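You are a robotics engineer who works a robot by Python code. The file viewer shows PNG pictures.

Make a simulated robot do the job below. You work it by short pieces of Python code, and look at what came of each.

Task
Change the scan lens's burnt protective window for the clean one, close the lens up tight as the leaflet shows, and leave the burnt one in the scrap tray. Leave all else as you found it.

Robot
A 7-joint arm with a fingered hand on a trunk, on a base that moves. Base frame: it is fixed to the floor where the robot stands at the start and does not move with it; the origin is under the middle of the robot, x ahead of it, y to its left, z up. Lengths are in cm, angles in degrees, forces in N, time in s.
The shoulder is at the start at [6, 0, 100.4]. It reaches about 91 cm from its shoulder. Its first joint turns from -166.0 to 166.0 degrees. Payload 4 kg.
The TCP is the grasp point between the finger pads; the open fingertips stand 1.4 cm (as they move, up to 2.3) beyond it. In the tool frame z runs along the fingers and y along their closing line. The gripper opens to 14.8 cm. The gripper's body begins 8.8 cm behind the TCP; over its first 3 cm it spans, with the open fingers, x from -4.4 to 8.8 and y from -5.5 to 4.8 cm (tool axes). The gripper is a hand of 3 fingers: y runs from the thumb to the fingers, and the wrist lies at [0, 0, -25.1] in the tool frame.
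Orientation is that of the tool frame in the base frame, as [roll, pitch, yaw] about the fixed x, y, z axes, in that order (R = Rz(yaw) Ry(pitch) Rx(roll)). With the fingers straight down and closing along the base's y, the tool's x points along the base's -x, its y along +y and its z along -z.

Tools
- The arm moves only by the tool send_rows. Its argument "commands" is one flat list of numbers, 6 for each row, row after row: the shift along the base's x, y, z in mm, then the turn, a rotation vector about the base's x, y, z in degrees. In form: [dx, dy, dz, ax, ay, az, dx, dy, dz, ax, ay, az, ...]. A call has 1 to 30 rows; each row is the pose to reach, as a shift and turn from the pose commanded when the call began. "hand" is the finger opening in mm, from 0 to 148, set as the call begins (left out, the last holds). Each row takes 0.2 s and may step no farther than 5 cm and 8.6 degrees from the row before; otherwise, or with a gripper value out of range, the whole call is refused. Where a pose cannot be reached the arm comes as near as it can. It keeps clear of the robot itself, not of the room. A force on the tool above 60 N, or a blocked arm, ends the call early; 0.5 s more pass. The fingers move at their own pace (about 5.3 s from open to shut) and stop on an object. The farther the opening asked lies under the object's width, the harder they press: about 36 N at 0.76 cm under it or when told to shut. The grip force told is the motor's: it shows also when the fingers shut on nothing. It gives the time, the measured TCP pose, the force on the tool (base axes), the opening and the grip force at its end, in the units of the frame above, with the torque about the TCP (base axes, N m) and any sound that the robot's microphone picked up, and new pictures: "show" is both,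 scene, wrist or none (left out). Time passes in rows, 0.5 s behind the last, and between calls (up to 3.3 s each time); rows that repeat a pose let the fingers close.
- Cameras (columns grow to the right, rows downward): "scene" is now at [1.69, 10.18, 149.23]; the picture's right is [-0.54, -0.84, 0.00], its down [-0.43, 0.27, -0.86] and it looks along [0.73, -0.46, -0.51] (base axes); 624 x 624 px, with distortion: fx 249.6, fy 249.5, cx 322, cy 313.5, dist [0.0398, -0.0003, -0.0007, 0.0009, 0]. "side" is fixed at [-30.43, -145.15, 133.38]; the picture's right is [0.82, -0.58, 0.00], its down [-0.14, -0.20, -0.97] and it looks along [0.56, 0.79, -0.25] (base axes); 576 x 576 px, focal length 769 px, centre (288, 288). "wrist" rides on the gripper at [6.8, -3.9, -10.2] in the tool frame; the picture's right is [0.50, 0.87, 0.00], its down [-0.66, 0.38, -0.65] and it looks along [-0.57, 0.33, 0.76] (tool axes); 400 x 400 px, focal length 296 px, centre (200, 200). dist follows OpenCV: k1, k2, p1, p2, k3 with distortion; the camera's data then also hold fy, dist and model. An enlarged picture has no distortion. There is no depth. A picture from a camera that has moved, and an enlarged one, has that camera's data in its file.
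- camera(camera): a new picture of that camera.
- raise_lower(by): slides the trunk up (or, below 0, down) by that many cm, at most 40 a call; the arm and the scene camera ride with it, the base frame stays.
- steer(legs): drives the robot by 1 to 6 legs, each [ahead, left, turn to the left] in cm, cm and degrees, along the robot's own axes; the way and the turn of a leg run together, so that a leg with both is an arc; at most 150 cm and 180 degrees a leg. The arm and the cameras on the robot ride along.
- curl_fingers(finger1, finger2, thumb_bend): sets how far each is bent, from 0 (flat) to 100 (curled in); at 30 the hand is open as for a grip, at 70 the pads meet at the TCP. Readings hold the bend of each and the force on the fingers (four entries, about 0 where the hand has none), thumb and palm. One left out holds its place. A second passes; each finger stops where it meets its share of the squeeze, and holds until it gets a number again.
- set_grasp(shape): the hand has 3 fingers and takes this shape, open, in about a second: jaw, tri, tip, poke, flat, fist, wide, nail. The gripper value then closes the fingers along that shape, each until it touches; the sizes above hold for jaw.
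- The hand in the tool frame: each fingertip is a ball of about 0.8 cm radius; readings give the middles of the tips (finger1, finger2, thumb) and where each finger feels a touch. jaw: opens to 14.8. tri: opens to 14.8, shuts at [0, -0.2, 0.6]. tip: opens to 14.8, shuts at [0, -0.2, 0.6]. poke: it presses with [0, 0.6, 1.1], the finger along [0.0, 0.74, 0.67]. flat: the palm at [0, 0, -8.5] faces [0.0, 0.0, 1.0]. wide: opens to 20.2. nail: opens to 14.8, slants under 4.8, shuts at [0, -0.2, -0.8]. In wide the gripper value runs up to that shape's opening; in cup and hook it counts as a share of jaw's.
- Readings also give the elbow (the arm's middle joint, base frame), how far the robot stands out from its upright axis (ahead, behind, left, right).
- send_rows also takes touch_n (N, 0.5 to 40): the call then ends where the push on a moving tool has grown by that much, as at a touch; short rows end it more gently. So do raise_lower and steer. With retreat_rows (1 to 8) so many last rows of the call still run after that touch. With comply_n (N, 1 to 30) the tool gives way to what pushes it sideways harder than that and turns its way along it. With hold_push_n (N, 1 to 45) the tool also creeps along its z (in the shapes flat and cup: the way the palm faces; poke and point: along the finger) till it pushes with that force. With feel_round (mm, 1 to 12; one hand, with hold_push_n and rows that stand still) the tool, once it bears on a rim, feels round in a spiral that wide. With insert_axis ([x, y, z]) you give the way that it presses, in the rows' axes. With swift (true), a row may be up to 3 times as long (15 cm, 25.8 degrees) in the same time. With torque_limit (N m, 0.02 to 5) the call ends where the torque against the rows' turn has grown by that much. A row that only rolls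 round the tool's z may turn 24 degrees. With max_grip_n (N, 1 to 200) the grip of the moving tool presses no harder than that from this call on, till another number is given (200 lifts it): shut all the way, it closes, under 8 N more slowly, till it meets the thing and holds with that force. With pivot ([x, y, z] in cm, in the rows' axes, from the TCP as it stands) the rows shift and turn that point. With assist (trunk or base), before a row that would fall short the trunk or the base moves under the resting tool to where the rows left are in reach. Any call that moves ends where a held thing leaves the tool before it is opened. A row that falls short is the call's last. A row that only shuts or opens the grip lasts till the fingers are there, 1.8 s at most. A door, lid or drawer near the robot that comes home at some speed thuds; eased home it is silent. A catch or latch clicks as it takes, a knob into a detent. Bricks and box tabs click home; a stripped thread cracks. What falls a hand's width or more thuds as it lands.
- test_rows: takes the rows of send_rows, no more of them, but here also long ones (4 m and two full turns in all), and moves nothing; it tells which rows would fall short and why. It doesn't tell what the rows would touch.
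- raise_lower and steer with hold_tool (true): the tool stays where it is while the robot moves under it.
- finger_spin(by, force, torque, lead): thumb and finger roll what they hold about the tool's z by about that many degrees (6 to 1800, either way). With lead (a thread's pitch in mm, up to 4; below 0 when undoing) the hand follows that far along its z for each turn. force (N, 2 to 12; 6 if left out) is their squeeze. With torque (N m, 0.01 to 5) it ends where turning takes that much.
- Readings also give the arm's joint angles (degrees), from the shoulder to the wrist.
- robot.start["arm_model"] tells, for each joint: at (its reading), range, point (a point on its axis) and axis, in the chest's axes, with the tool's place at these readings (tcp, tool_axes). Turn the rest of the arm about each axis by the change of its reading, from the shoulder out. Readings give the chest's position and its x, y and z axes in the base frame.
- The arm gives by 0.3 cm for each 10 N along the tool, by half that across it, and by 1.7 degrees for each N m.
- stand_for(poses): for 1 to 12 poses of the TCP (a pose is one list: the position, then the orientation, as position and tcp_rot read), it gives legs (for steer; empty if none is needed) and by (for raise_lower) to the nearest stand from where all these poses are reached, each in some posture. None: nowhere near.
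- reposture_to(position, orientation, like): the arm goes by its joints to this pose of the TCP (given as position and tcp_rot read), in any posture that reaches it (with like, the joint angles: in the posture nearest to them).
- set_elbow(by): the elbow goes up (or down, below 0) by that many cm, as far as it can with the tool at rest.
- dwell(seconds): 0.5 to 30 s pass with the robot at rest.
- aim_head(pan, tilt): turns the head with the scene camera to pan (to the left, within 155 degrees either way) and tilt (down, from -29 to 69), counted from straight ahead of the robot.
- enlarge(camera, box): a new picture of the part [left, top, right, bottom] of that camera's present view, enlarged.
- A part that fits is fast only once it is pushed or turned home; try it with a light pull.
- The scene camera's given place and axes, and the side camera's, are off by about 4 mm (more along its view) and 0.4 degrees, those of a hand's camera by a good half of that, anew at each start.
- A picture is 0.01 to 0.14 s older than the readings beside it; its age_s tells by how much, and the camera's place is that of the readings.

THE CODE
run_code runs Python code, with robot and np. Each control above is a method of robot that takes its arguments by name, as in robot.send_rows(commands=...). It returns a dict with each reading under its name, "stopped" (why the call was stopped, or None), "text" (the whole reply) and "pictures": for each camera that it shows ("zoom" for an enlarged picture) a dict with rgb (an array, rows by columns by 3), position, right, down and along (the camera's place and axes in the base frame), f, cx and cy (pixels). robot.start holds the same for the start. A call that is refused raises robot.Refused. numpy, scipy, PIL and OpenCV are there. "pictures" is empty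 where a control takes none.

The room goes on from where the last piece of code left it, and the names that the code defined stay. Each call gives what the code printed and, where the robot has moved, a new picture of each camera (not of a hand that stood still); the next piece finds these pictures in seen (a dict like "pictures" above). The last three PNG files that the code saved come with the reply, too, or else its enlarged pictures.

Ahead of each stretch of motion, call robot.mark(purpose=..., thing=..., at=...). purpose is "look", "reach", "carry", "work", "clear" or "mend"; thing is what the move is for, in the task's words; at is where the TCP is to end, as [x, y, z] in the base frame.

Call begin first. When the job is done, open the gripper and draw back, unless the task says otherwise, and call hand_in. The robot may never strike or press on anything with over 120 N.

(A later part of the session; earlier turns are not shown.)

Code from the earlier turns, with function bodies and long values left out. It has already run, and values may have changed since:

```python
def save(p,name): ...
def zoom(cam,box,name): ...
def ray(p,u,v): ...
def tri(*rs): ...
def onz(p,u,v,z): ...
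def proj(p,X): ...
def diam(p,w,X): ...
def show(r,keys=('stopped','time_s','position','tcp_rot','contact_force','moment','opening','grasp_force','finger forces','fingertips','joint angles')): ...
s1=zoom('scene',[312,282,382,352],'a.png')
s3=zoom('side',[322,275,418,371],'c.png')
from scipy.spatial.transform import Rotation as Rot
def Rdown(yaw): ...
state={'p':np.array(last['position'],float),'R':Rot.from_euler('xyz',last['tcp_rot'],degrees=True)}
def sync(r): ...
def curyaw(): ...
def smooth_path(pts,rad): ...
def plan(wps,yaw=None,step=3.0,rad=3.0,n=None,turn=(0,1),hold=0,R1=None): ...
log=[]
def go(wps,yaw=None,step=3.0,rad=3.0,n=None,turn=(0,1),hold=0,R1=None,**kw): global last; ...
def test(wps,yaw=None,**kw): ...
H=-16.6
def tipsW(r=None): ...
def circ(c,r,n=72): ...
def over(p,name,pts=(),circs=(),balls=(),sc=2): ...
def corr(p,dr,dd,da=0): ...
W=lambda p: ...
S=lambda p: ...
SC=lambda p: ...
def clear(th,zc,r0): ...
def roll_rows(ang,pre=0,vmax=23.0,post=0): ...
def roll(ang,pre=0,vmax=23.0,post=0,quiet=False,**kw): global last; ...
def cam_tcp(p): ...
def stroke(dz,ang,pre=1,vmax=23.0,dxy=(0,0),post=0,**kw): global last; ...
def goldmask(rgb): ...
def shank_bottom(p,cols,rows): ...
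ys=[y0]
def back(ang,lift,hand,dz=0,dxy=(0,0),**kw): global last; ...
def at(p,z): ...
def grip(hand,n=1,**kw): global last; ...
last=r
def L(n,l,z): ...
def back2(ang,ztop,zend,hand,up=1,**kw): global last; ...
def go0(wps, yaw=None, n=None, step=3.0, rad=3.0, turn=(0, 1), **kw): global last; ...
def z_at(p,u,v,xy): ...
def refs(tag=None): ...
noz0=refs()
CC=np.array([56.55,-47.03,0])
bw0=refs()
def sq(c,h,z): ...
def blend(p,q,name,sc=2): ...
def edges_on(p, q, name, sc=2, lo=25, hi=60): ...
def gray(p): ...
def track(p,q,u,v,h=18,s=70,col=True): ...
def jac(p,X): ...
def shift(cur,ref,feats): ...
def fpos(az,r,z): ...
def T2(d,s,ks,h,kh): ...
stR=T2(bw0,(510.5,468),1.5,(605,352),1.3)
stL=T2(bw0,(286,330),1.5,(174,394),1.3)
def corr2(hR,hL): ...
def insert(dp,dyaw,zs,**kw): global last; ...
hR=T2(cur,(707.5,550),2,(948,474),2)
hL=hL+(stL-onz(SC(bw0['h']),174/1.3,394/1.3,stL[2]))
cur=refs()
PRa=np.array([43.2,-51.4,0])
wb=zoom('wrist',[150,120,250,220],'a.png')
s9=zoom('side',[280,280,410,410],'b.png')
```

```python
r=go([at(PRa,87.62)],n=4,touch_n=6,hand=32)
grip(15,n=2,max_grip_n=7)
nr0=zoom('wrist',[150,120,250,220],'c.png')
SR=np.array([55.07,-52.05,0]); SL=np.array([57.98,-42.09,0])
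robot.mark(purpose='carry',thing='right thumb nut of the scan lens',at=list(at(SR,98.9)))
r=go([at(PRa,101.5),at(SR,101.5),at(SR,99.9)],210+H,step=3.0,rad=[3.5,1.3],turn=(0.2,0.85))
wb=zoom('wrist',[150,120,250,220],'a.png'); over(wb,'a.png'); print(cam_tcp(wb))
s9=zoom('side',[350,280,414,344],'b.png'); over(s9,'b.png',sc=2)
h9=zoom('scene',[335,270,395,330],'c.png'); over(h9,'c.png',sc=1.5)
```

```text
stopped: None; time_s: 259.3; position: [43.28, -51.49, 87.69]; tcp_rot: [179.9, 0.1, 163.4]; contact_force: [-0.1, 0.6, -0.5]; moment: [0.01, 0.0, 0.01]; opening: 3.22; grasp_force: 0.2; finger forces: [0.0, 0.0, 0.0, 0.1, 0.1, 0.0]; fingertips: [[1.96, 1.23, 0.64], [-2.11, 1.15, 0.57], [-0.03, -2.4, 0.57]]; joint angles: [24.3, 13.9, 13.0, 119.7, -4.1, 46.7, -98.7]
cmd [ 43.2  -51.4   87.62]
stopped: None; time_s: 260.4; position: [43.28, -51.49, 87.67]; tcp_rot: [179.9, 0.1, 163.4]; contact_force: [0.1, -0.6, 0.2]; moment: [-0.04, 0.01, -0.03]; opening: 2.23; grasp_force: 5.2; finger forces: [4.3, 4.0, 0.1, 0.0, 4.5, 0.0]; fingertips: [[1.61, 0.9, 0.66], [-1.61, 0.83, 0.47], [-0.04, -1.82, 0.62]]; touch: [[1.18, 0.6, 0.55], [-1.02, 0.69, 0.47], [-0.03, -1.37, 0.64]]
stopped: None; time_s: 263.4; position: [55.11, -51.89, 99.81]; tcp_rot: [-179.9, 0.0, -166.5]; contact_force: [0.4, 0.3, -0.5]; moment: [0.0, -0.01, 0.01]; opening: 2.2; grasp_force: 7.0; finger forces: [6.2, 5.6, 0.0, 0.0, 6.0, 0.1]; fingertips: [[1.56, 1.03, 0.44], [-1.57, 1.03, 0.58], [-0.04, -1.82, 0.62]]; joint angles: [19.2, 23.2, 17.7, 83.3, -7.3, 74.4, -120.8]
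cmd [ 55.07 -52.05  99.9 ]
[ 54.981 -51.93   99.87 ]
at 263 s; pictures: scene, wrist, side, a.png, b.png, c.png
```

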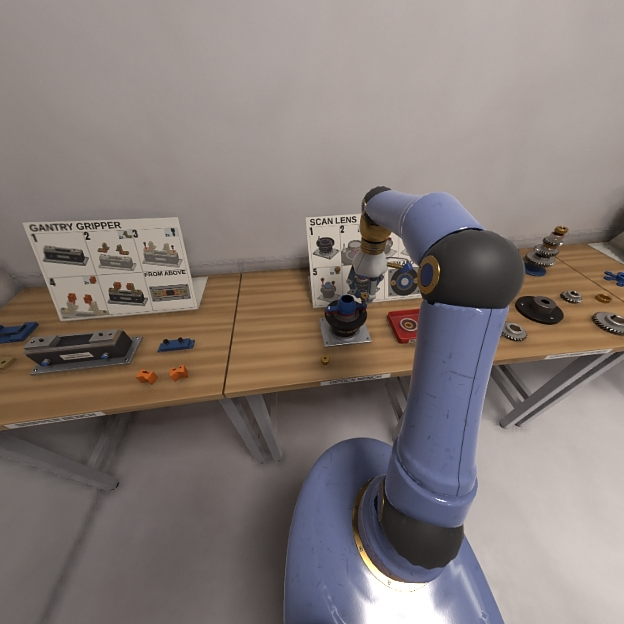

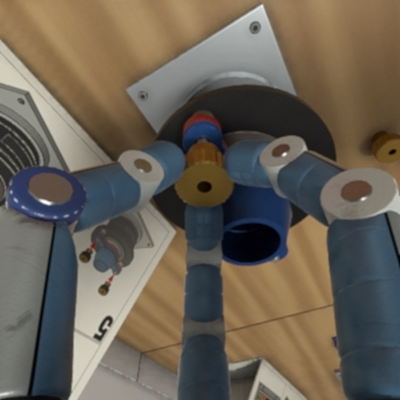

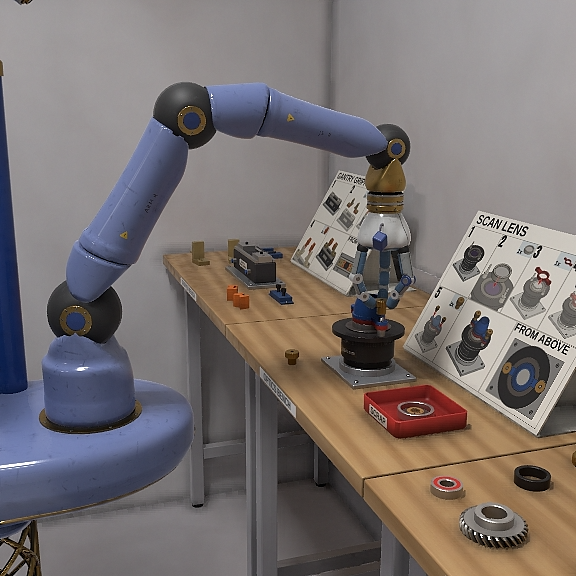

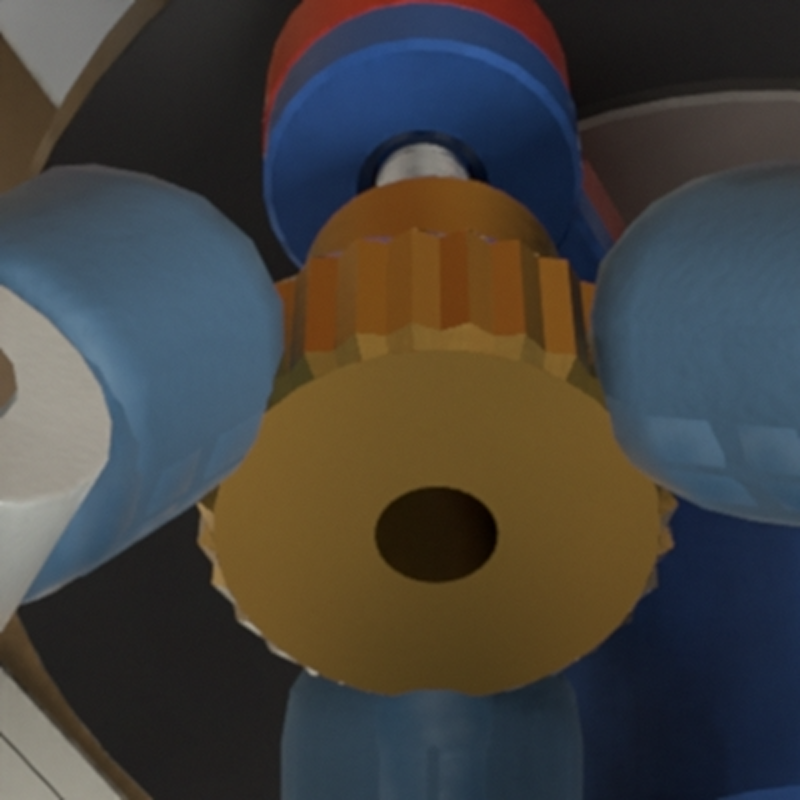

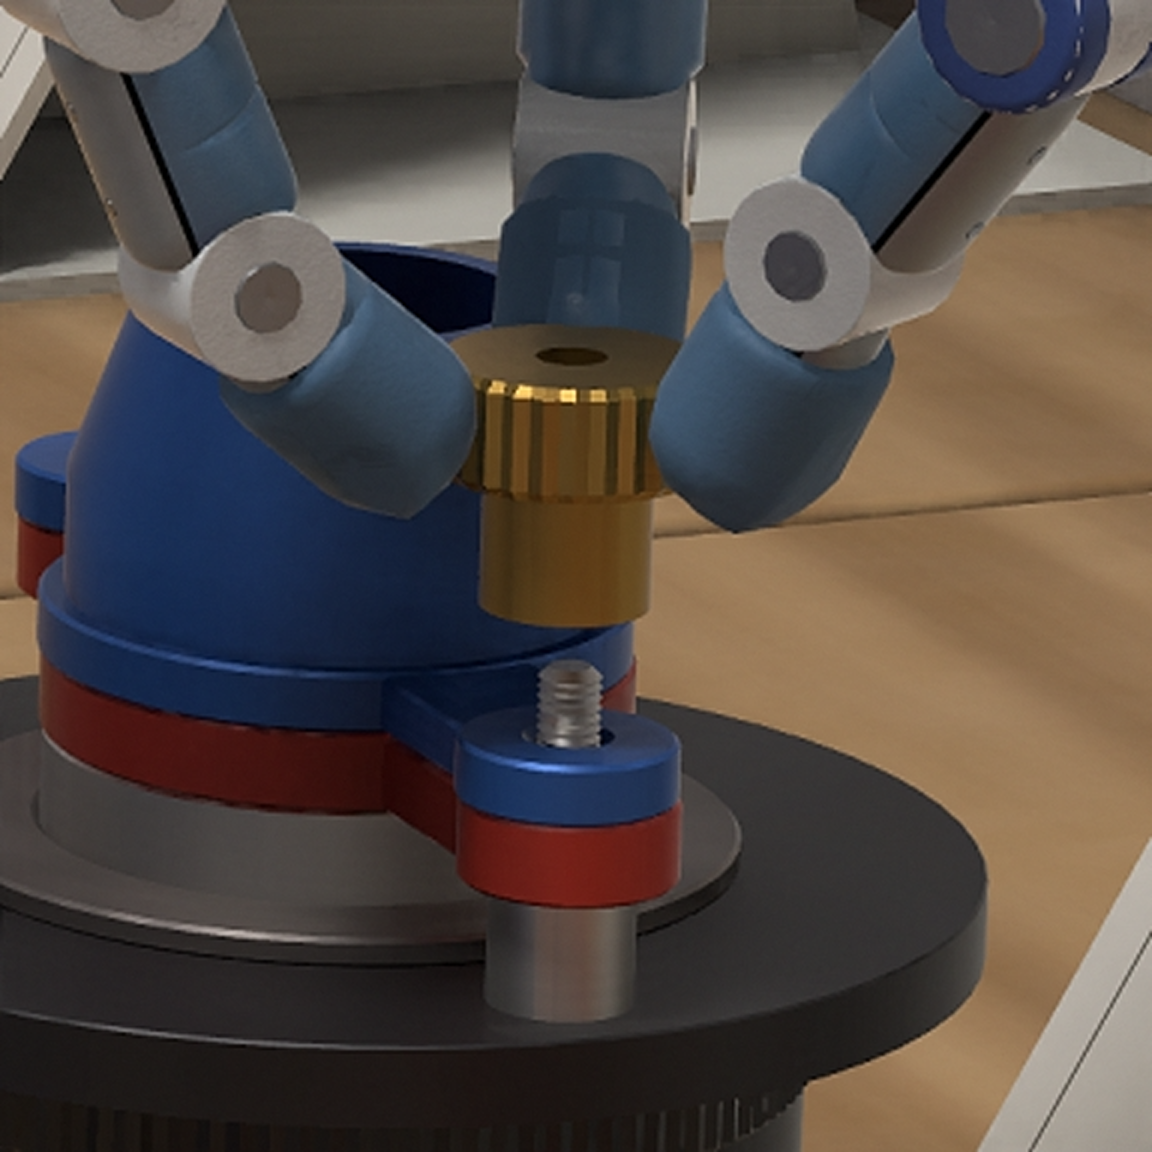

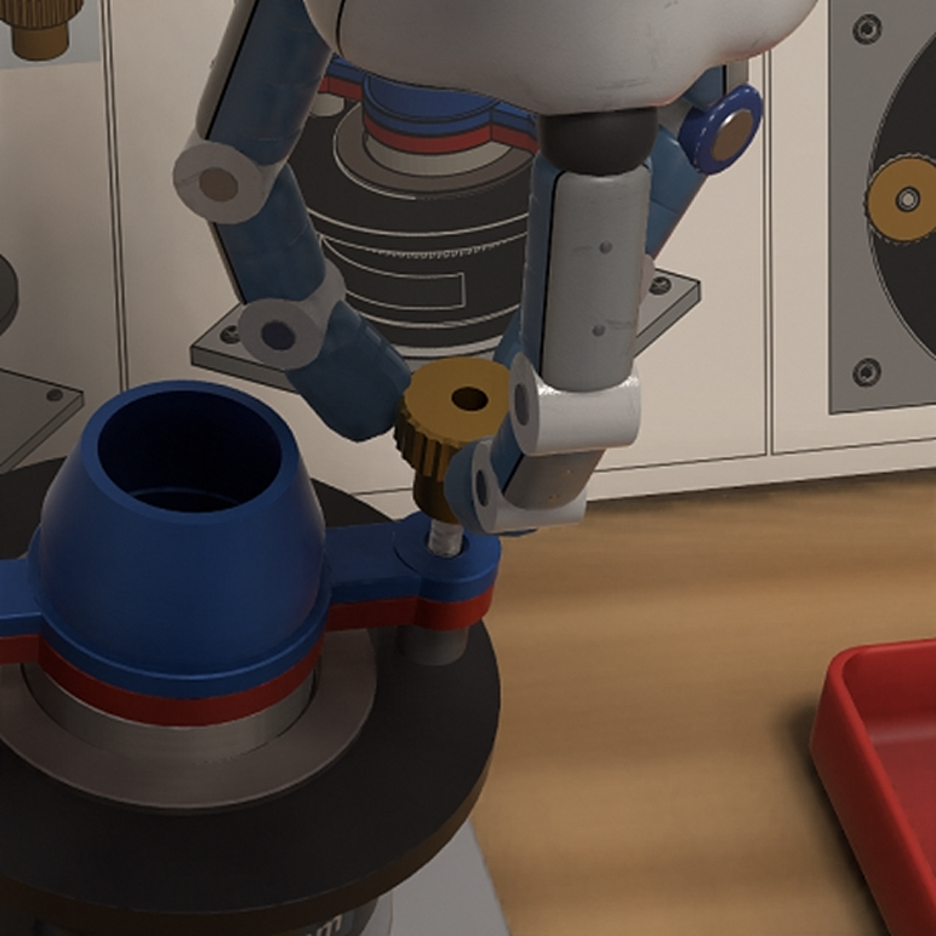

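```python
d={'s':s9,'h':h9}
nt=T2(d,(572,355),2,(469.5,398),1.5); print(nt, T2({'s':s3,'h':s1},(360,193),1,(465,150),1))
dp=np.r_[(SR-nt)[:2],0]; print(dp)
assert np.linalg.norm(dp)<0.3
r=insert(dp,0,[0,0.15,0.35,0.52,0.66,0.8,0.92,1.04,1.16,1.28],touch_n=3)
wb=zoom('wrist',[150,120,250,220],'a.png'); over(wb,'a.png'); print(cam_tcp(wb))
s9=zoom('side',[358,295,406,343],'c.png'); over(s9,'c.png',sc=1.5)
print(ys, shank_bottom(s9,(275,295),(245,335)))
```

```text
[ 54.952 -52.053  99.718] [ 55.054 -52.05   98.391]
[0.118 0.003 0.   ]
stopped: stopped in row 10: the force on the tool changed by as much as was asked; the commanded pose now lies on the row's line, as far along as the tool got; time_s: 265.8; position: [55.09, -52.0, 98.8]; tcp_rot: [-179.8, 0.1, -166.5]; contact_force: [-1.1, -0.3, 0.5]; moment: [0.04, 0.0, 0.02]; opening: 2.21; grasp_force: 6.4; finger forces: [6.2, 5.4, 0.1, 0.0, 5.8, 0.0]; touch: [[1.15, 0.62, 0.67], [-1.06, 0.69, 0.59], [-0.04, -1.26, 0.58]]
[ 55.101 -52.08   98.97 ]
[np.float64(315.2857882974062), np.float64(309.8758208350726), np.float64(305.4595843338423), np.float64(300.50698308344187), np.float64(300.29071689994976)] 299.70070289283007
at 266 s; pictures: scene, wrist, side, a.png, c.png
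```

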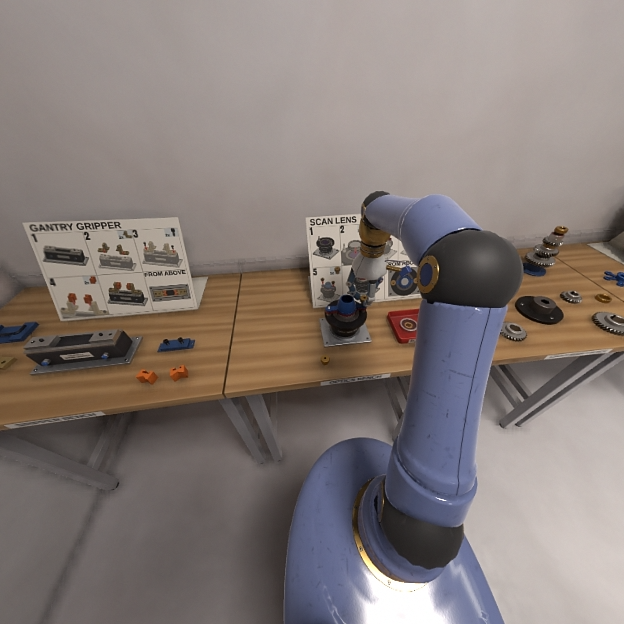

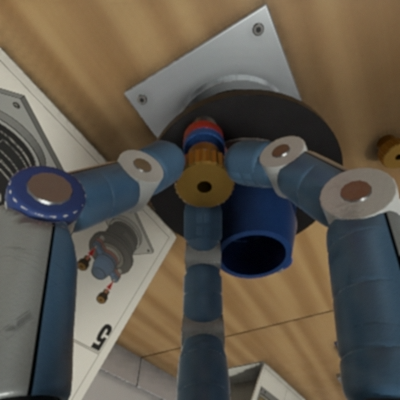

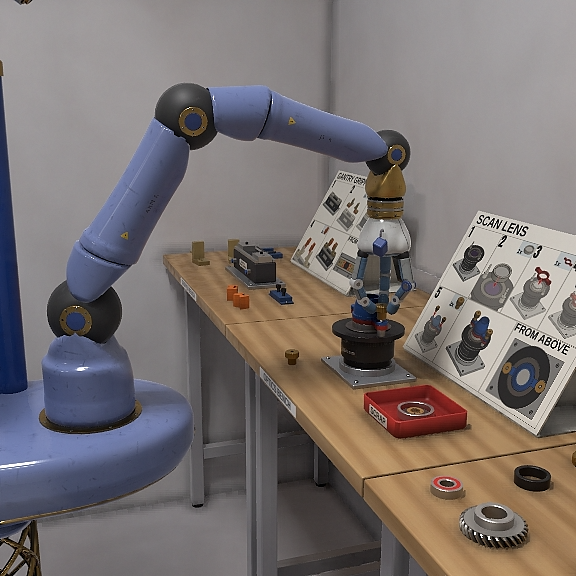

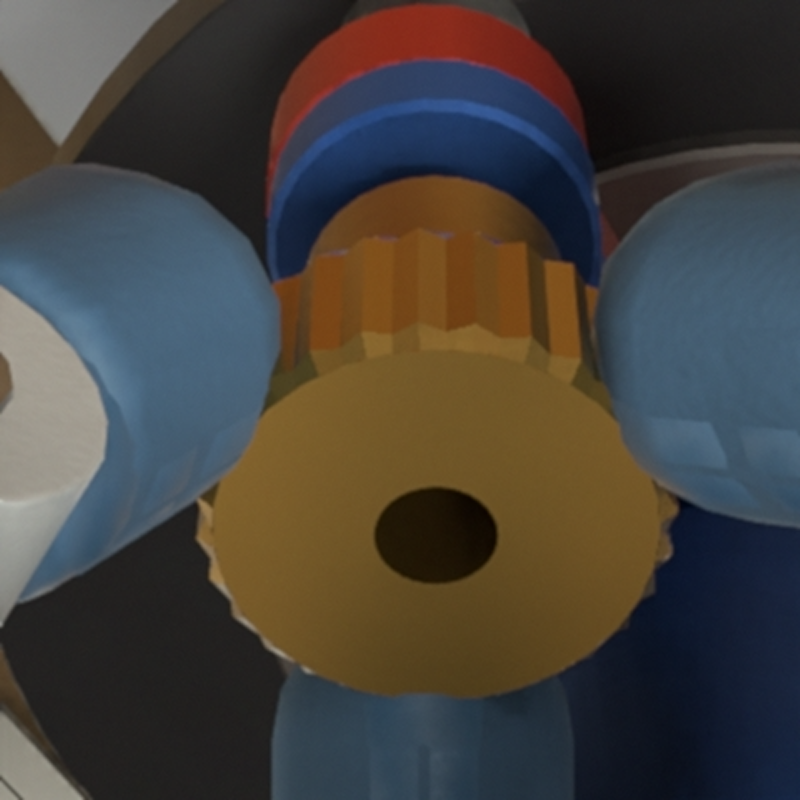

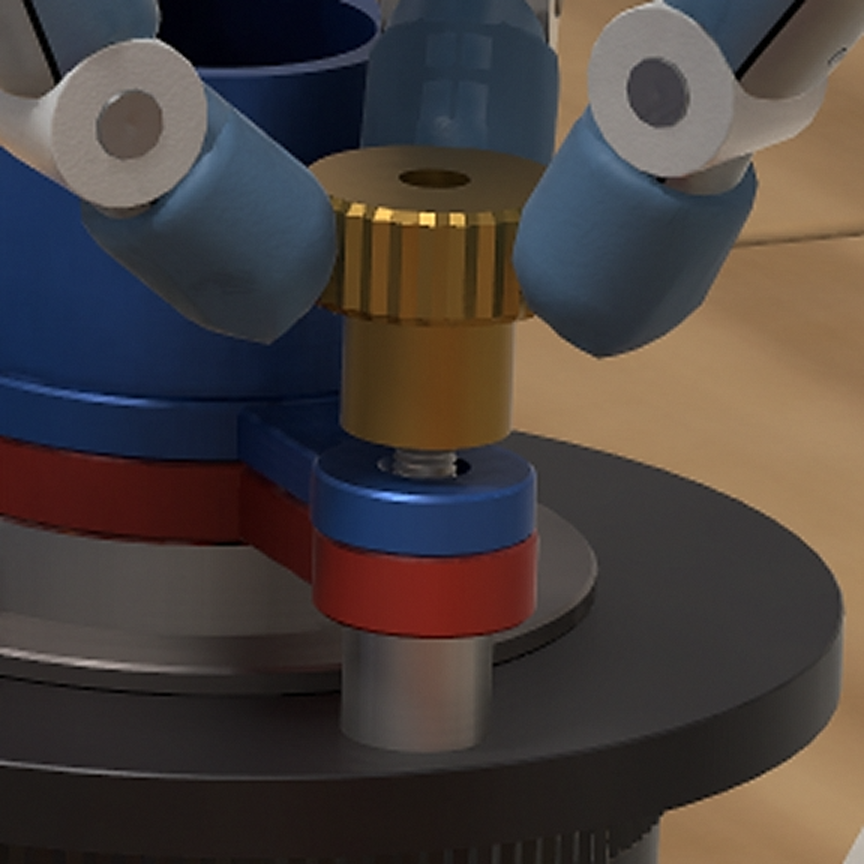

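```python
state['p']=np.array([55.08,-52.04,98.87])
robot.mark(purpose='work',thing='right thumb nut of the scan lens',at=list(at(SR,98.5)))
yt=[shank_bottom(s9,(275,295),(245,335))]
r=stroke(-0.1,-60,pre=1,vmax=12,torque_limit=0.2)
s9=zoom('side',[358,295,406,343],'c.png'); yt.append(shank_bottom(s9,(275,295),(245,335))); print('sink',(yt[-1]-yt[-2])/68.6)
if not r['stopped']:
    back2(66,99.9,99.55,30,up=2)
    r=stroke(0,-312,pre=2,hand=15,max_grip_n=5,torque_limit=0.2)
    s9=zoom('side',[358,295,406,343],'c.png'); yt.append(shank_bottom(s9,(275,295),(245,335))); print('sink',(yt[-1]-yt[-2])/68.6)
over(s9,'c.png',sc=1.5)
wb=zoom('wrist',[150,120,250,220],'a.png'); over(wb,'a.png'); print(cam_tcp(wb))
```

```text
stopped: None; time_s: 267.5; position: [55.13, -52.02, 98.77]; tcp_rot: [-179.7, 0.0, 133.2]; contact_force: [-3.6, 1.5, 1.4]; moment: [0.0, -0.01, 0.04]; opening: 2.21; grasp_force: 6.7; finger forces: [7.8, 4.9, 0.0, 0.0, 6.9, 0.1]; fingertips: [[1.67, 0.91, 0.63], [-1.47, 0.83, 0.48], [-0.04, -1.82, 0.62]]; touch: [[1.19, 0.59, 0.58], [-0.98, 0.7, 0.5], [0.04, -1.31, 0.57]]
cmd [ 55.08 -52.04  98.77]
sink -0.6965427914356737
time_s: 270.0; position: [55.18, -52.11, 99.43]; tcp_rot: [-179.8, -0.1, -160.5]; contact_force: [-0.3, -0.1, 0.9]; opening: 2.94; finger forces: [0.0, 0.0, 0.0, 0.0, 0.1, 0.0]
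time_s: 274.7
position: [55.19, -52.02, 99.79]
tcp_rot: [179.6, 0.1, -112.9]
contact_force: [-2.8, 1.0, 0.3]
moment: [0.03, 0.05, 0.03]
opening: 2.07
grasp_force: 5.2
shape: tip
bend: [67.0, 67.0, 65.0]
finger forces: [1.6, 2.9, 0.0, 0.1, 0.1, 0.0]
fingertips: [[1.18, 0.68, 0.41], [-1.2, 1.09, 0.37], [-0.04, -1.24, 0.33]]
touch: [[0.98, 0.59, 1.42], [-0.99, 0.83, 1.34], -]
joint angles: [-19.1, 26.4, -36.5, 82.6, 15.9, 76.4, 168.1]
elbow: [27.96, -34.61, 129.01]
joints allow a turn about the tool's z of: [30.0, -360.0]
trunk travel left (down, up): [-43.9, 15.1]
robot x, y, heading: [4.73, -31.46, -16.5]
stands out: [60.3, 34.5, 32.8, 30.9]
chest position: [4.7, -31.4, 100.43]
chest axes: [[0.9594, -0.282, 0.0003], [0.282, 0.9594, -0.0001], [-0.0002, 0.0001, 1.0]]
head pan, tilt: [-8.1, 44.9]
stopped in row 17: the held thing left the tool; the commanded pose is now the measured one
stopped: stopped in row 17: the held thing left the tool; the commanded pose is now the measured one; time_s: 274.7; position: [55.19, -52.02, 99.79]; tcp_rot: [179.6, 0.1, -112.9]; contact_force: [-2.8, 1.0, 0.3]; moment: [0.03, 0.05, 0.03]; opening: 2.07; grasp_force: 5.2; finger forces: [1.6, 2.9, 0.0, 0.1, 0.1, 0.0]; fingertips: [[1.18, 0.68, 0.41], [-1.2, 1.09, 0.37], [-0.04, -1.24, 0.33]]; touch: [[0.98, 0.59, 1.42], [-0.99, 0.83, 1.34], None]
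cmd [ 55.08 -52.04  99.55]
sink 0.7853393562962048
[ 55.153 -51.968  99.76 ]
at 275 s; pictures: scene, wrist, side, c.png, a.png
```

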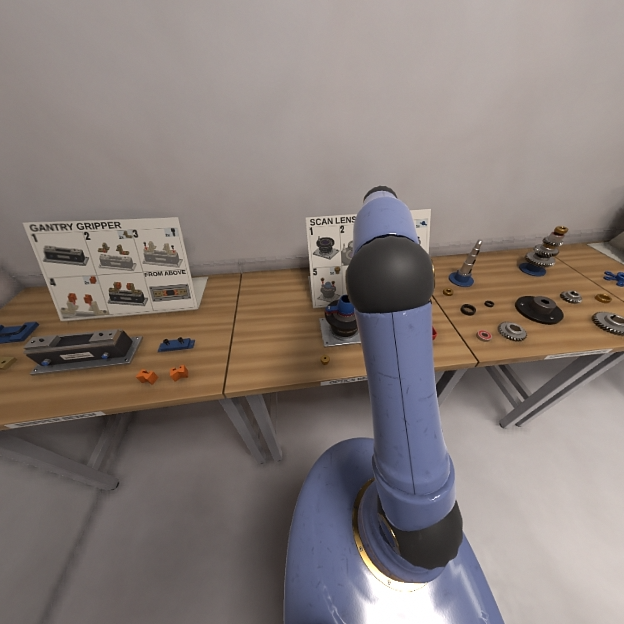

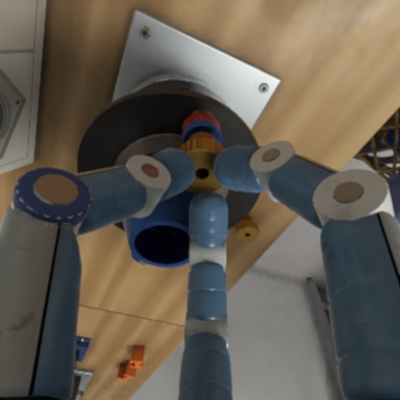

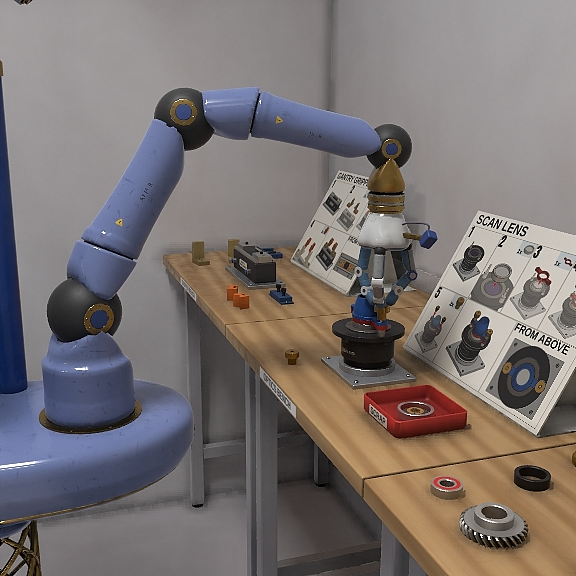

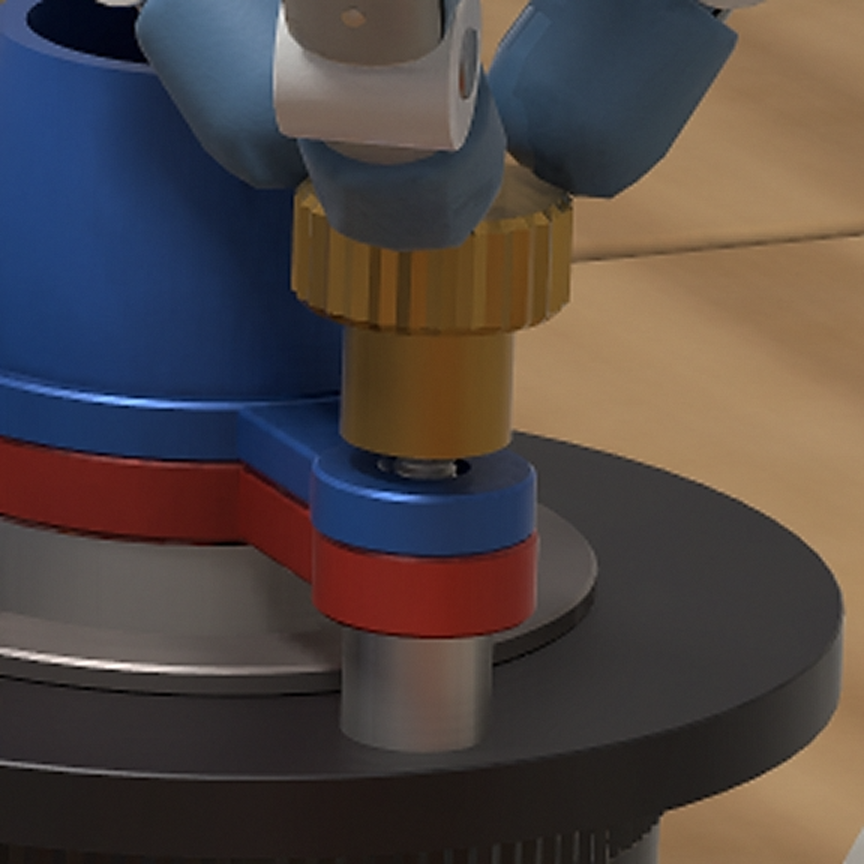

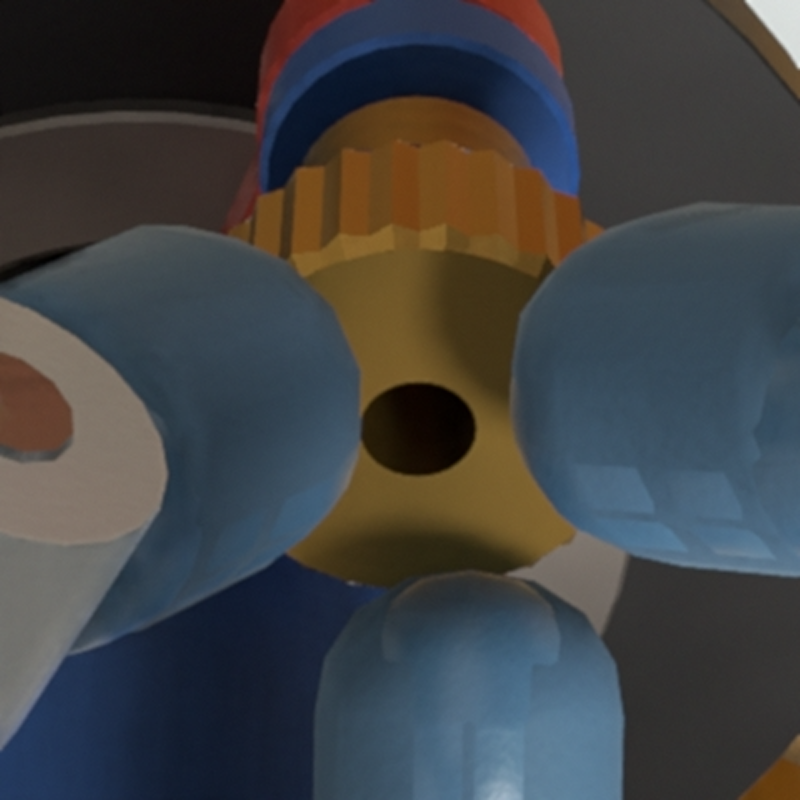

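```python
def back3(yaw_turn,xy,ztop,zend,hand,up=1,**kw):
    # open, lift while levelling and centring, wind back, come down
    global last
    p0=state['p'].copy(); R0=state['R']; y0=curyaw()
    a=roll_rows(yaw_turn,pre=1+up,post=1)[:,5]; rows=[]
    for i,ai in enumerate(a):
        if i==0: rows.append(np.zeros(6)); continue
        f=min(1,i/up); z=zend if i==len(a)-1 else p0[2]+(ztop-p0[2])*f
        p=at(p0+(at(xy,0)-p0)*f,z)
        rows.append(np.r_[(p-p0)*10,(Rdown(y0+ai)*R0.inv()).as_rotvec(degrees=True)])
    r=robot.send_rows(commands=[float(x) for x in np.ravel(rows)],hand=hand,**kw); last=r; log.append(r)
    if r['stopped']: print(r['text']); sync(r); raise Exception('stopped')
    state['p']=at(xy,zend); state['R']=Rdown(y0+yaw_turn)
    if 'sound' in r['text']: print(r['text'])
    show(r,('time_s','position','tcp_rot','contact_force','opening','finger forces')); return r
state['p']=np.array([55.16,-52.0,99.78]); state['R']=Rot.from_euler('xyz',[179.75,0.1,-112.9],degrees=True)
yt=[yt[0],yt[2]]
for k,(z,bk) in enumerate([(99.43,312),(99.35,300),(99.27,300)]):
    back3(bk,SR,99.9,z,28)
    r=stroke(0,-300,pre=2,hand=15,max_grip_n=5,torque_limit=0.2)
    s9=zoom('side',[358,295,406,343],'c.png'); yt.append(shank_bottom(s9,(275,295),(260,340))); print('sink',(yt[-1]-yt[-2])/68.6,(yt[-1]-yt[0])/68.6)
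    if r['stopped']: break
over(s9,'c.png',sc=1.5)
wb=zoom('wrist',[150,120,250,220],'a.png'); over(wb,'a.png'); print(cam_tcp(wb))
```

```text
time_s: 279.2; position: [54.94, -52.11, 99.4]; tcp_rot: [179.9, 0.2, -160.4]; contact_force: [-0.4, 0.5, 0.6]; opening: 2.7; finger forces: [0.0, 0.0, 0.0, 0.0, 0.0, 0.1]
stopped: None; time_s: 283.4; position: [55.0, -52.12, 99.79]; tcp_rot: [-179.9, 0.2, -100.6]; contact_force: [-3.0, 2.8, 8.4]; moment: [0.05, 0.03, 0.03]; opening: 2.06; grasp_force: 5.2; finger forces: [3.8, 6.5, 0.0, 0.0, 1.7, 0.1]; fingertips: [[1.13, 0.49, 0.43], [-1.34, 0.8, 0.57], [-0.02, -1.38, 0.44]]; touch: [[1.07, 0.43, 1.14], [-1.13, 0.48, 1.25], [0.0, -1.44, 1.14]]
cmd [ 55.07 -52.05  99.43]
sink 0.07482007000200672 0.16361663486253786
time_s: 288.8; position: [55.11, -52.02, 99.37]; tcp_rot: [-180.0, -0.2, -160.4]; contact_force: [-0.1, 0.9, -0.3]; opening: 2.83; finger forces: [0.0, 0.0, 0.0, 0.1, 0.1, 0.1]
stopped: None; time_s: 293.0; position: [54.99, -52.14, 99.72]; tcp_rot: [-179.7, 0.1, -100.7]; contact_force: [0.4, 1.0, 6.5]; moment: [-0.01, -0.01, 0.02]; opening: 2.07; grasp_force: 5.0; finger forces: [3.6, 3.8, 0.0, 0.1, 4.3, 0.0]; fingertips: [[1.24, 0.68, 0.38], [-1.27, 0.75, 0.42], [0.07, -1.29, 0.35]]; touch: [[1.04, 0.63, 1.22], [-1.24, 0.53, 1.25], [0.01, -1.29, 1.16]]
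cmd [ 55.07 -52.05  99.35]
sink 0.07371200805993852 0.23732864292247638
time_s: 297.8; position: [55.08, -52.2, 99.14]; tcp_rot: [179.8, -0.1, -160.6]; contact_force: [0.4, 0.6, 0.2]; opening: 2.68; finger forces: [0.1, 0.2, 0.0, 0.0, 0.1, 0.1]
stopped: None; time_s: 302.0; position: [54.99, -52.06, 99.48]; tcp_rot: [-179.8, -0.1, -100.7]; contact_force: [0.3, 2.2, 5.1]; moment: [0.05, -0.05, 0.03]; opening: 1.89; grasp_force: 5.1; finger forces: [1.5, 4.4, 0.1, 0.0, 3.8, 0.0]; fingertips: [[1.27, 0.61, 0.38], [-1.15, 0.83, 0.43], [-0.03, -1.3, 0.39]]; touch: [[1.19, 0.31, 1.32], [-1.04, 0.69, 1.23], [-0.07, -1.3, 1.24]]
cmd [ 55.07 -52.05  99.27]
sink 0.075238325946732 0.3125669688692084
[ 54.966 -52.015  99.59 ]
at 302 s; pictures: scene, wrist, side, c.png, a.png
```

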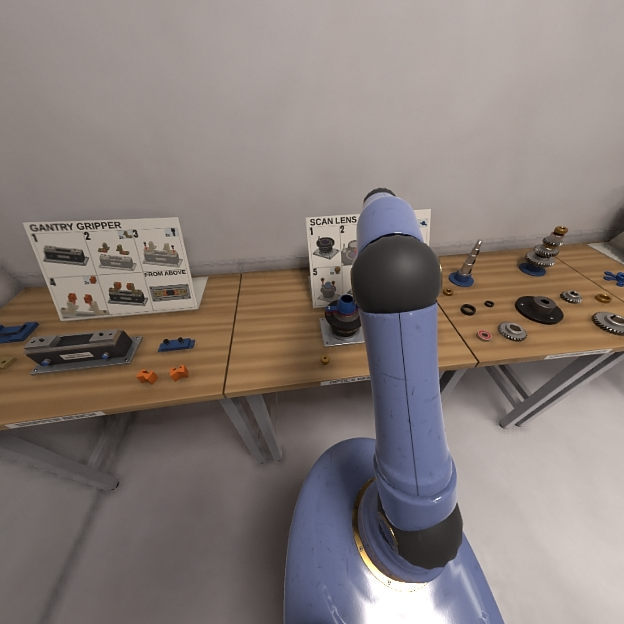

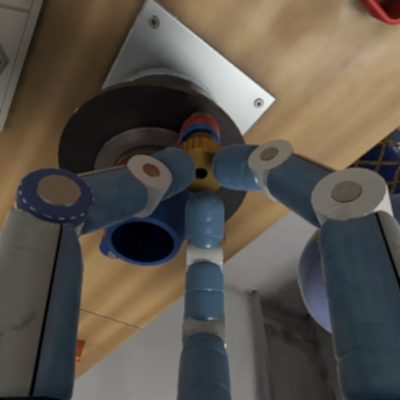

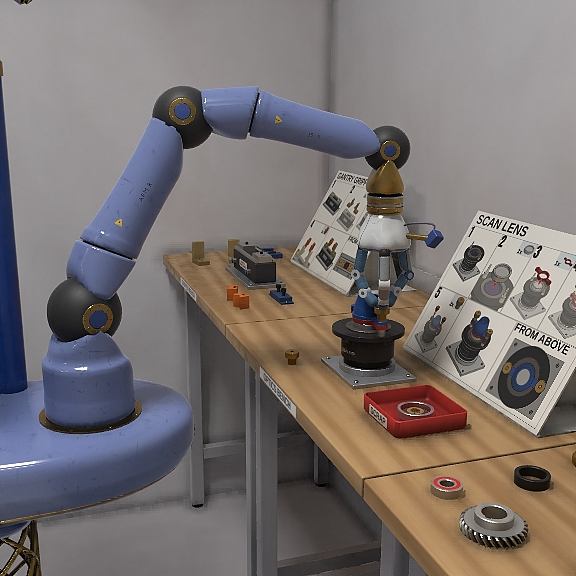

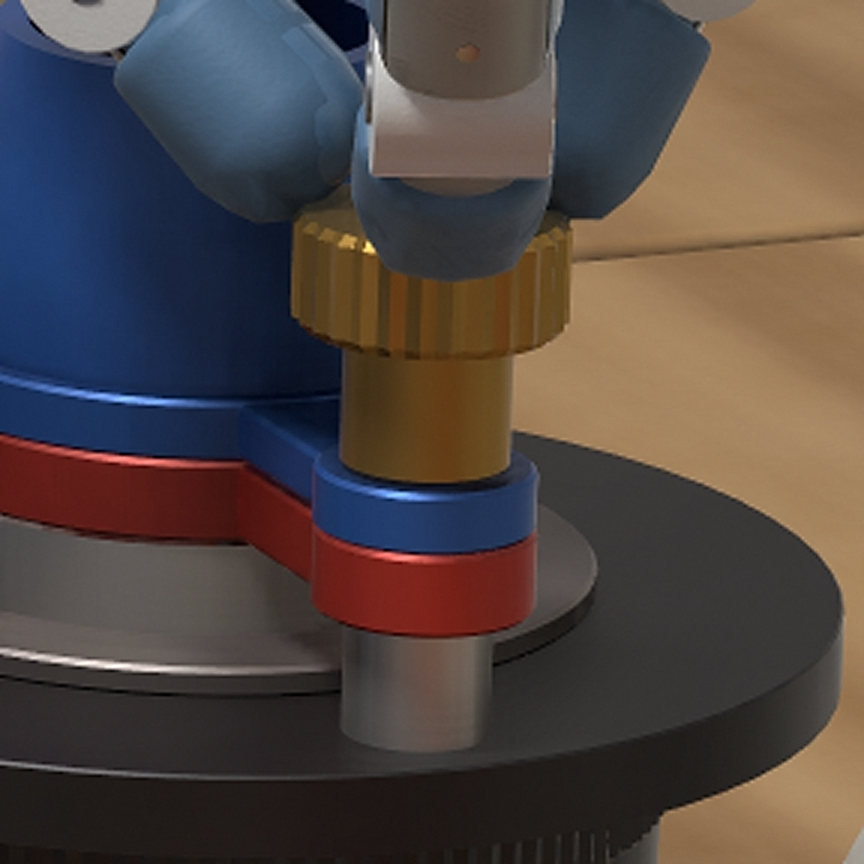

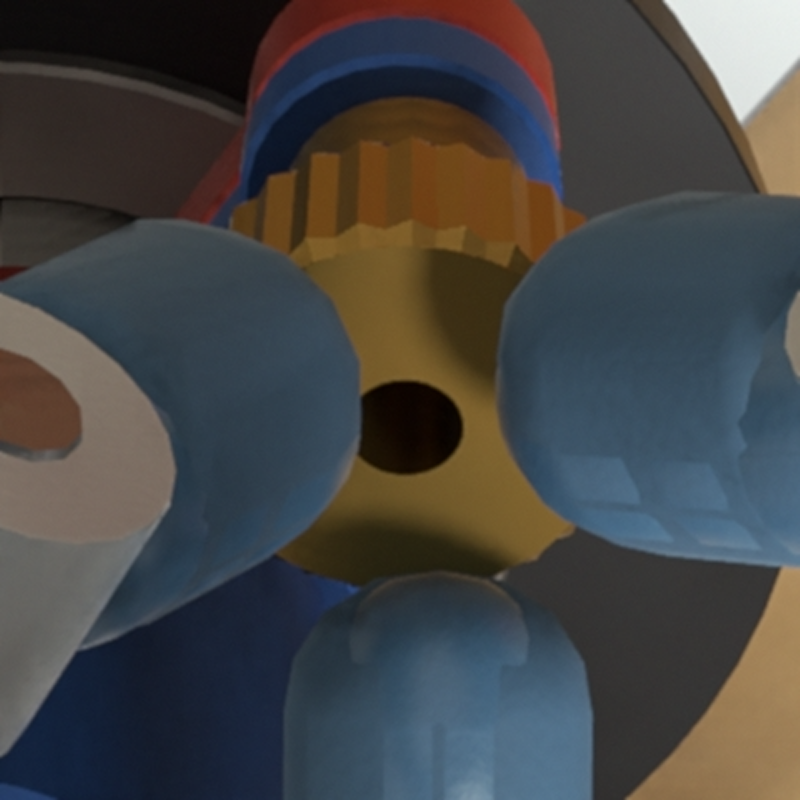

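```python
back3(300,SR+[0.02,0.06,0],99.9,99.22,28)
r=stroke(0,-300,pre=2,hand=15,max_grip_n=5,torque_limit=0.2)
s9=zoom('side',[358,295,406,343],'c.png'); yt.append(shank_bottom(s9,(275,295),(260,345))); print('sink',(yt[-1]-yt[-2])/68.6,(yt[-1]-yt[0])/68.6)
assert not r['stopped']
# yaw_rel -84 -> -39, sinking onto the knurl on the way
go0([at(state['p'],98.48)],-39+H,n=8,hand=32)
grip(15,n=2,max_grip_n=20)
wa=zoom('wrist',[150,120,250,220],'a.png'); over(wa,'a.png'); print(cam_tcp(wa))
r=stroke(0,-43,pre=0,vmax=4,post=2,torque_limit=0.25)
s9=zoom('side',[358,295,406,343],'c.png'); over(s9,'c.png',sc=1.5); yt.append(shank_bottom(s9,(275,295),(295,345))); print('sink',(yt[-1]-yt[-2])/68.6,(yt[-1]-yt[0])/68.6)
wb=zoom('wrist',[150,120,250,220],'b.png'); over(wb,'b.png')
```

```text
time_s: 306.8; position: [55.04, -51.98, 99.2]; tcp_rot: [179.8, -0.1, -160.3]; contact_force: [0.1, -0.9, -0.5]; opening: 2.79; finger forces: [0.0, 0.0, 0.1, 0.0, 0.0, 0.0]
stopped: None; time_s: 311.2; position: [55.13, -52.03, 99.48]; tcp_rot: [-179.8, 0.2, -100.8]; contact_force: [-1.8, 1.9, 4.5]; moment: [0.03, 0.03, 0.01]; opening: 1.93; grasp_force: 5.1; finger forces: [3.3, 5.1, 0.0, 0.0, 2.2, 0.0]; fingertips: [[1.35, 0.64, 0.4], [-1.21, 0.78, 0.46], [-0.01, -1.3, 0.42]]; touch: [[1.15, 0.61, 1.18], [-1.12, 0.63, 1.19], [-0.04, -1.4, 1.2]]
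cmd [ 55.09 -51.99  99.22]
sink 0.05998557227393376 0.3725525411431421
stopped: None; time_s: 314.2; position: [55.12, -52.08, 98.45]; tcp_rot: [180.0, 0.1, -55.3]; contact_force: [1.0, 0.2, 0.1]; moment: [-0.03, -0.02, 0.01]; opening: 3.14; grasp_force: 0.0; finger forces: [0.0, 0.0, 0.0, 0.0, 0.0, 0.0]; fingertips: [[2.14, 1.14, 0.62], [-1.96, 1.31, 0.58], [-0.02, -2.33, 0.64]]; joint angles: [-11.5, 24.5, -24.8, 84.9, 10.6, 73.0, 114.3]
cmd [ 55.09 -51.99  98.48]
stopped: None; time_s: 315.4; position: [55.13, -52.01, 98.37]; tcp_rot: [180.0, 0.2, -55.4]; contact_force: [1.1, 0.1, -0.2]; moment: [0.02, -0.01, -0.01]; opening: 2.17; grasp_force: 14.1; finger forces: [13.6, 12.9, 0.0, 0.0, 13.6, 0.0]; fingertips: [[1.48, 0.89, 0.43], [-1.5, 0.78, 0.51], [0.03, -1.83, 0.51]]; touch: [[1.11, 0.63, 0.47], [-1.02, 0.61, 0.42], [-0.03, -1.34, 0.43]]
[ 55.    -52.003  98.37 ]
stopped: None; time_s: 318.3; position: [55.17, -51.99, 98.37]; tcp_rot: [-180.0, 0.3, -98.2]; contact_force: [-0.3, 2.7, 0.7]; moment: [0.03, -0.02, 0.05]; opening: 2.22; grasp_force: 19.6; finger forces: [16.6, 17.9, 0.0, 0.0, 17.4, 0.0]; fingertips: [[1.48, 0.89, 0.43], [-1.5, 0.78, 0.51], [0.03, -1.83, 0.51]]; touch: [[1.08, 0.51, 0.6], [-1.11, 0.69, 0.47], [-0.04, -1.4, 0.55]]
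cmd [ 55.09 -51.99  98.48]
sink 0.019403616566986158 0.39195615771012826
at 318 s; pictures: scene, wrist, side, a.png, c.png, b.png
```

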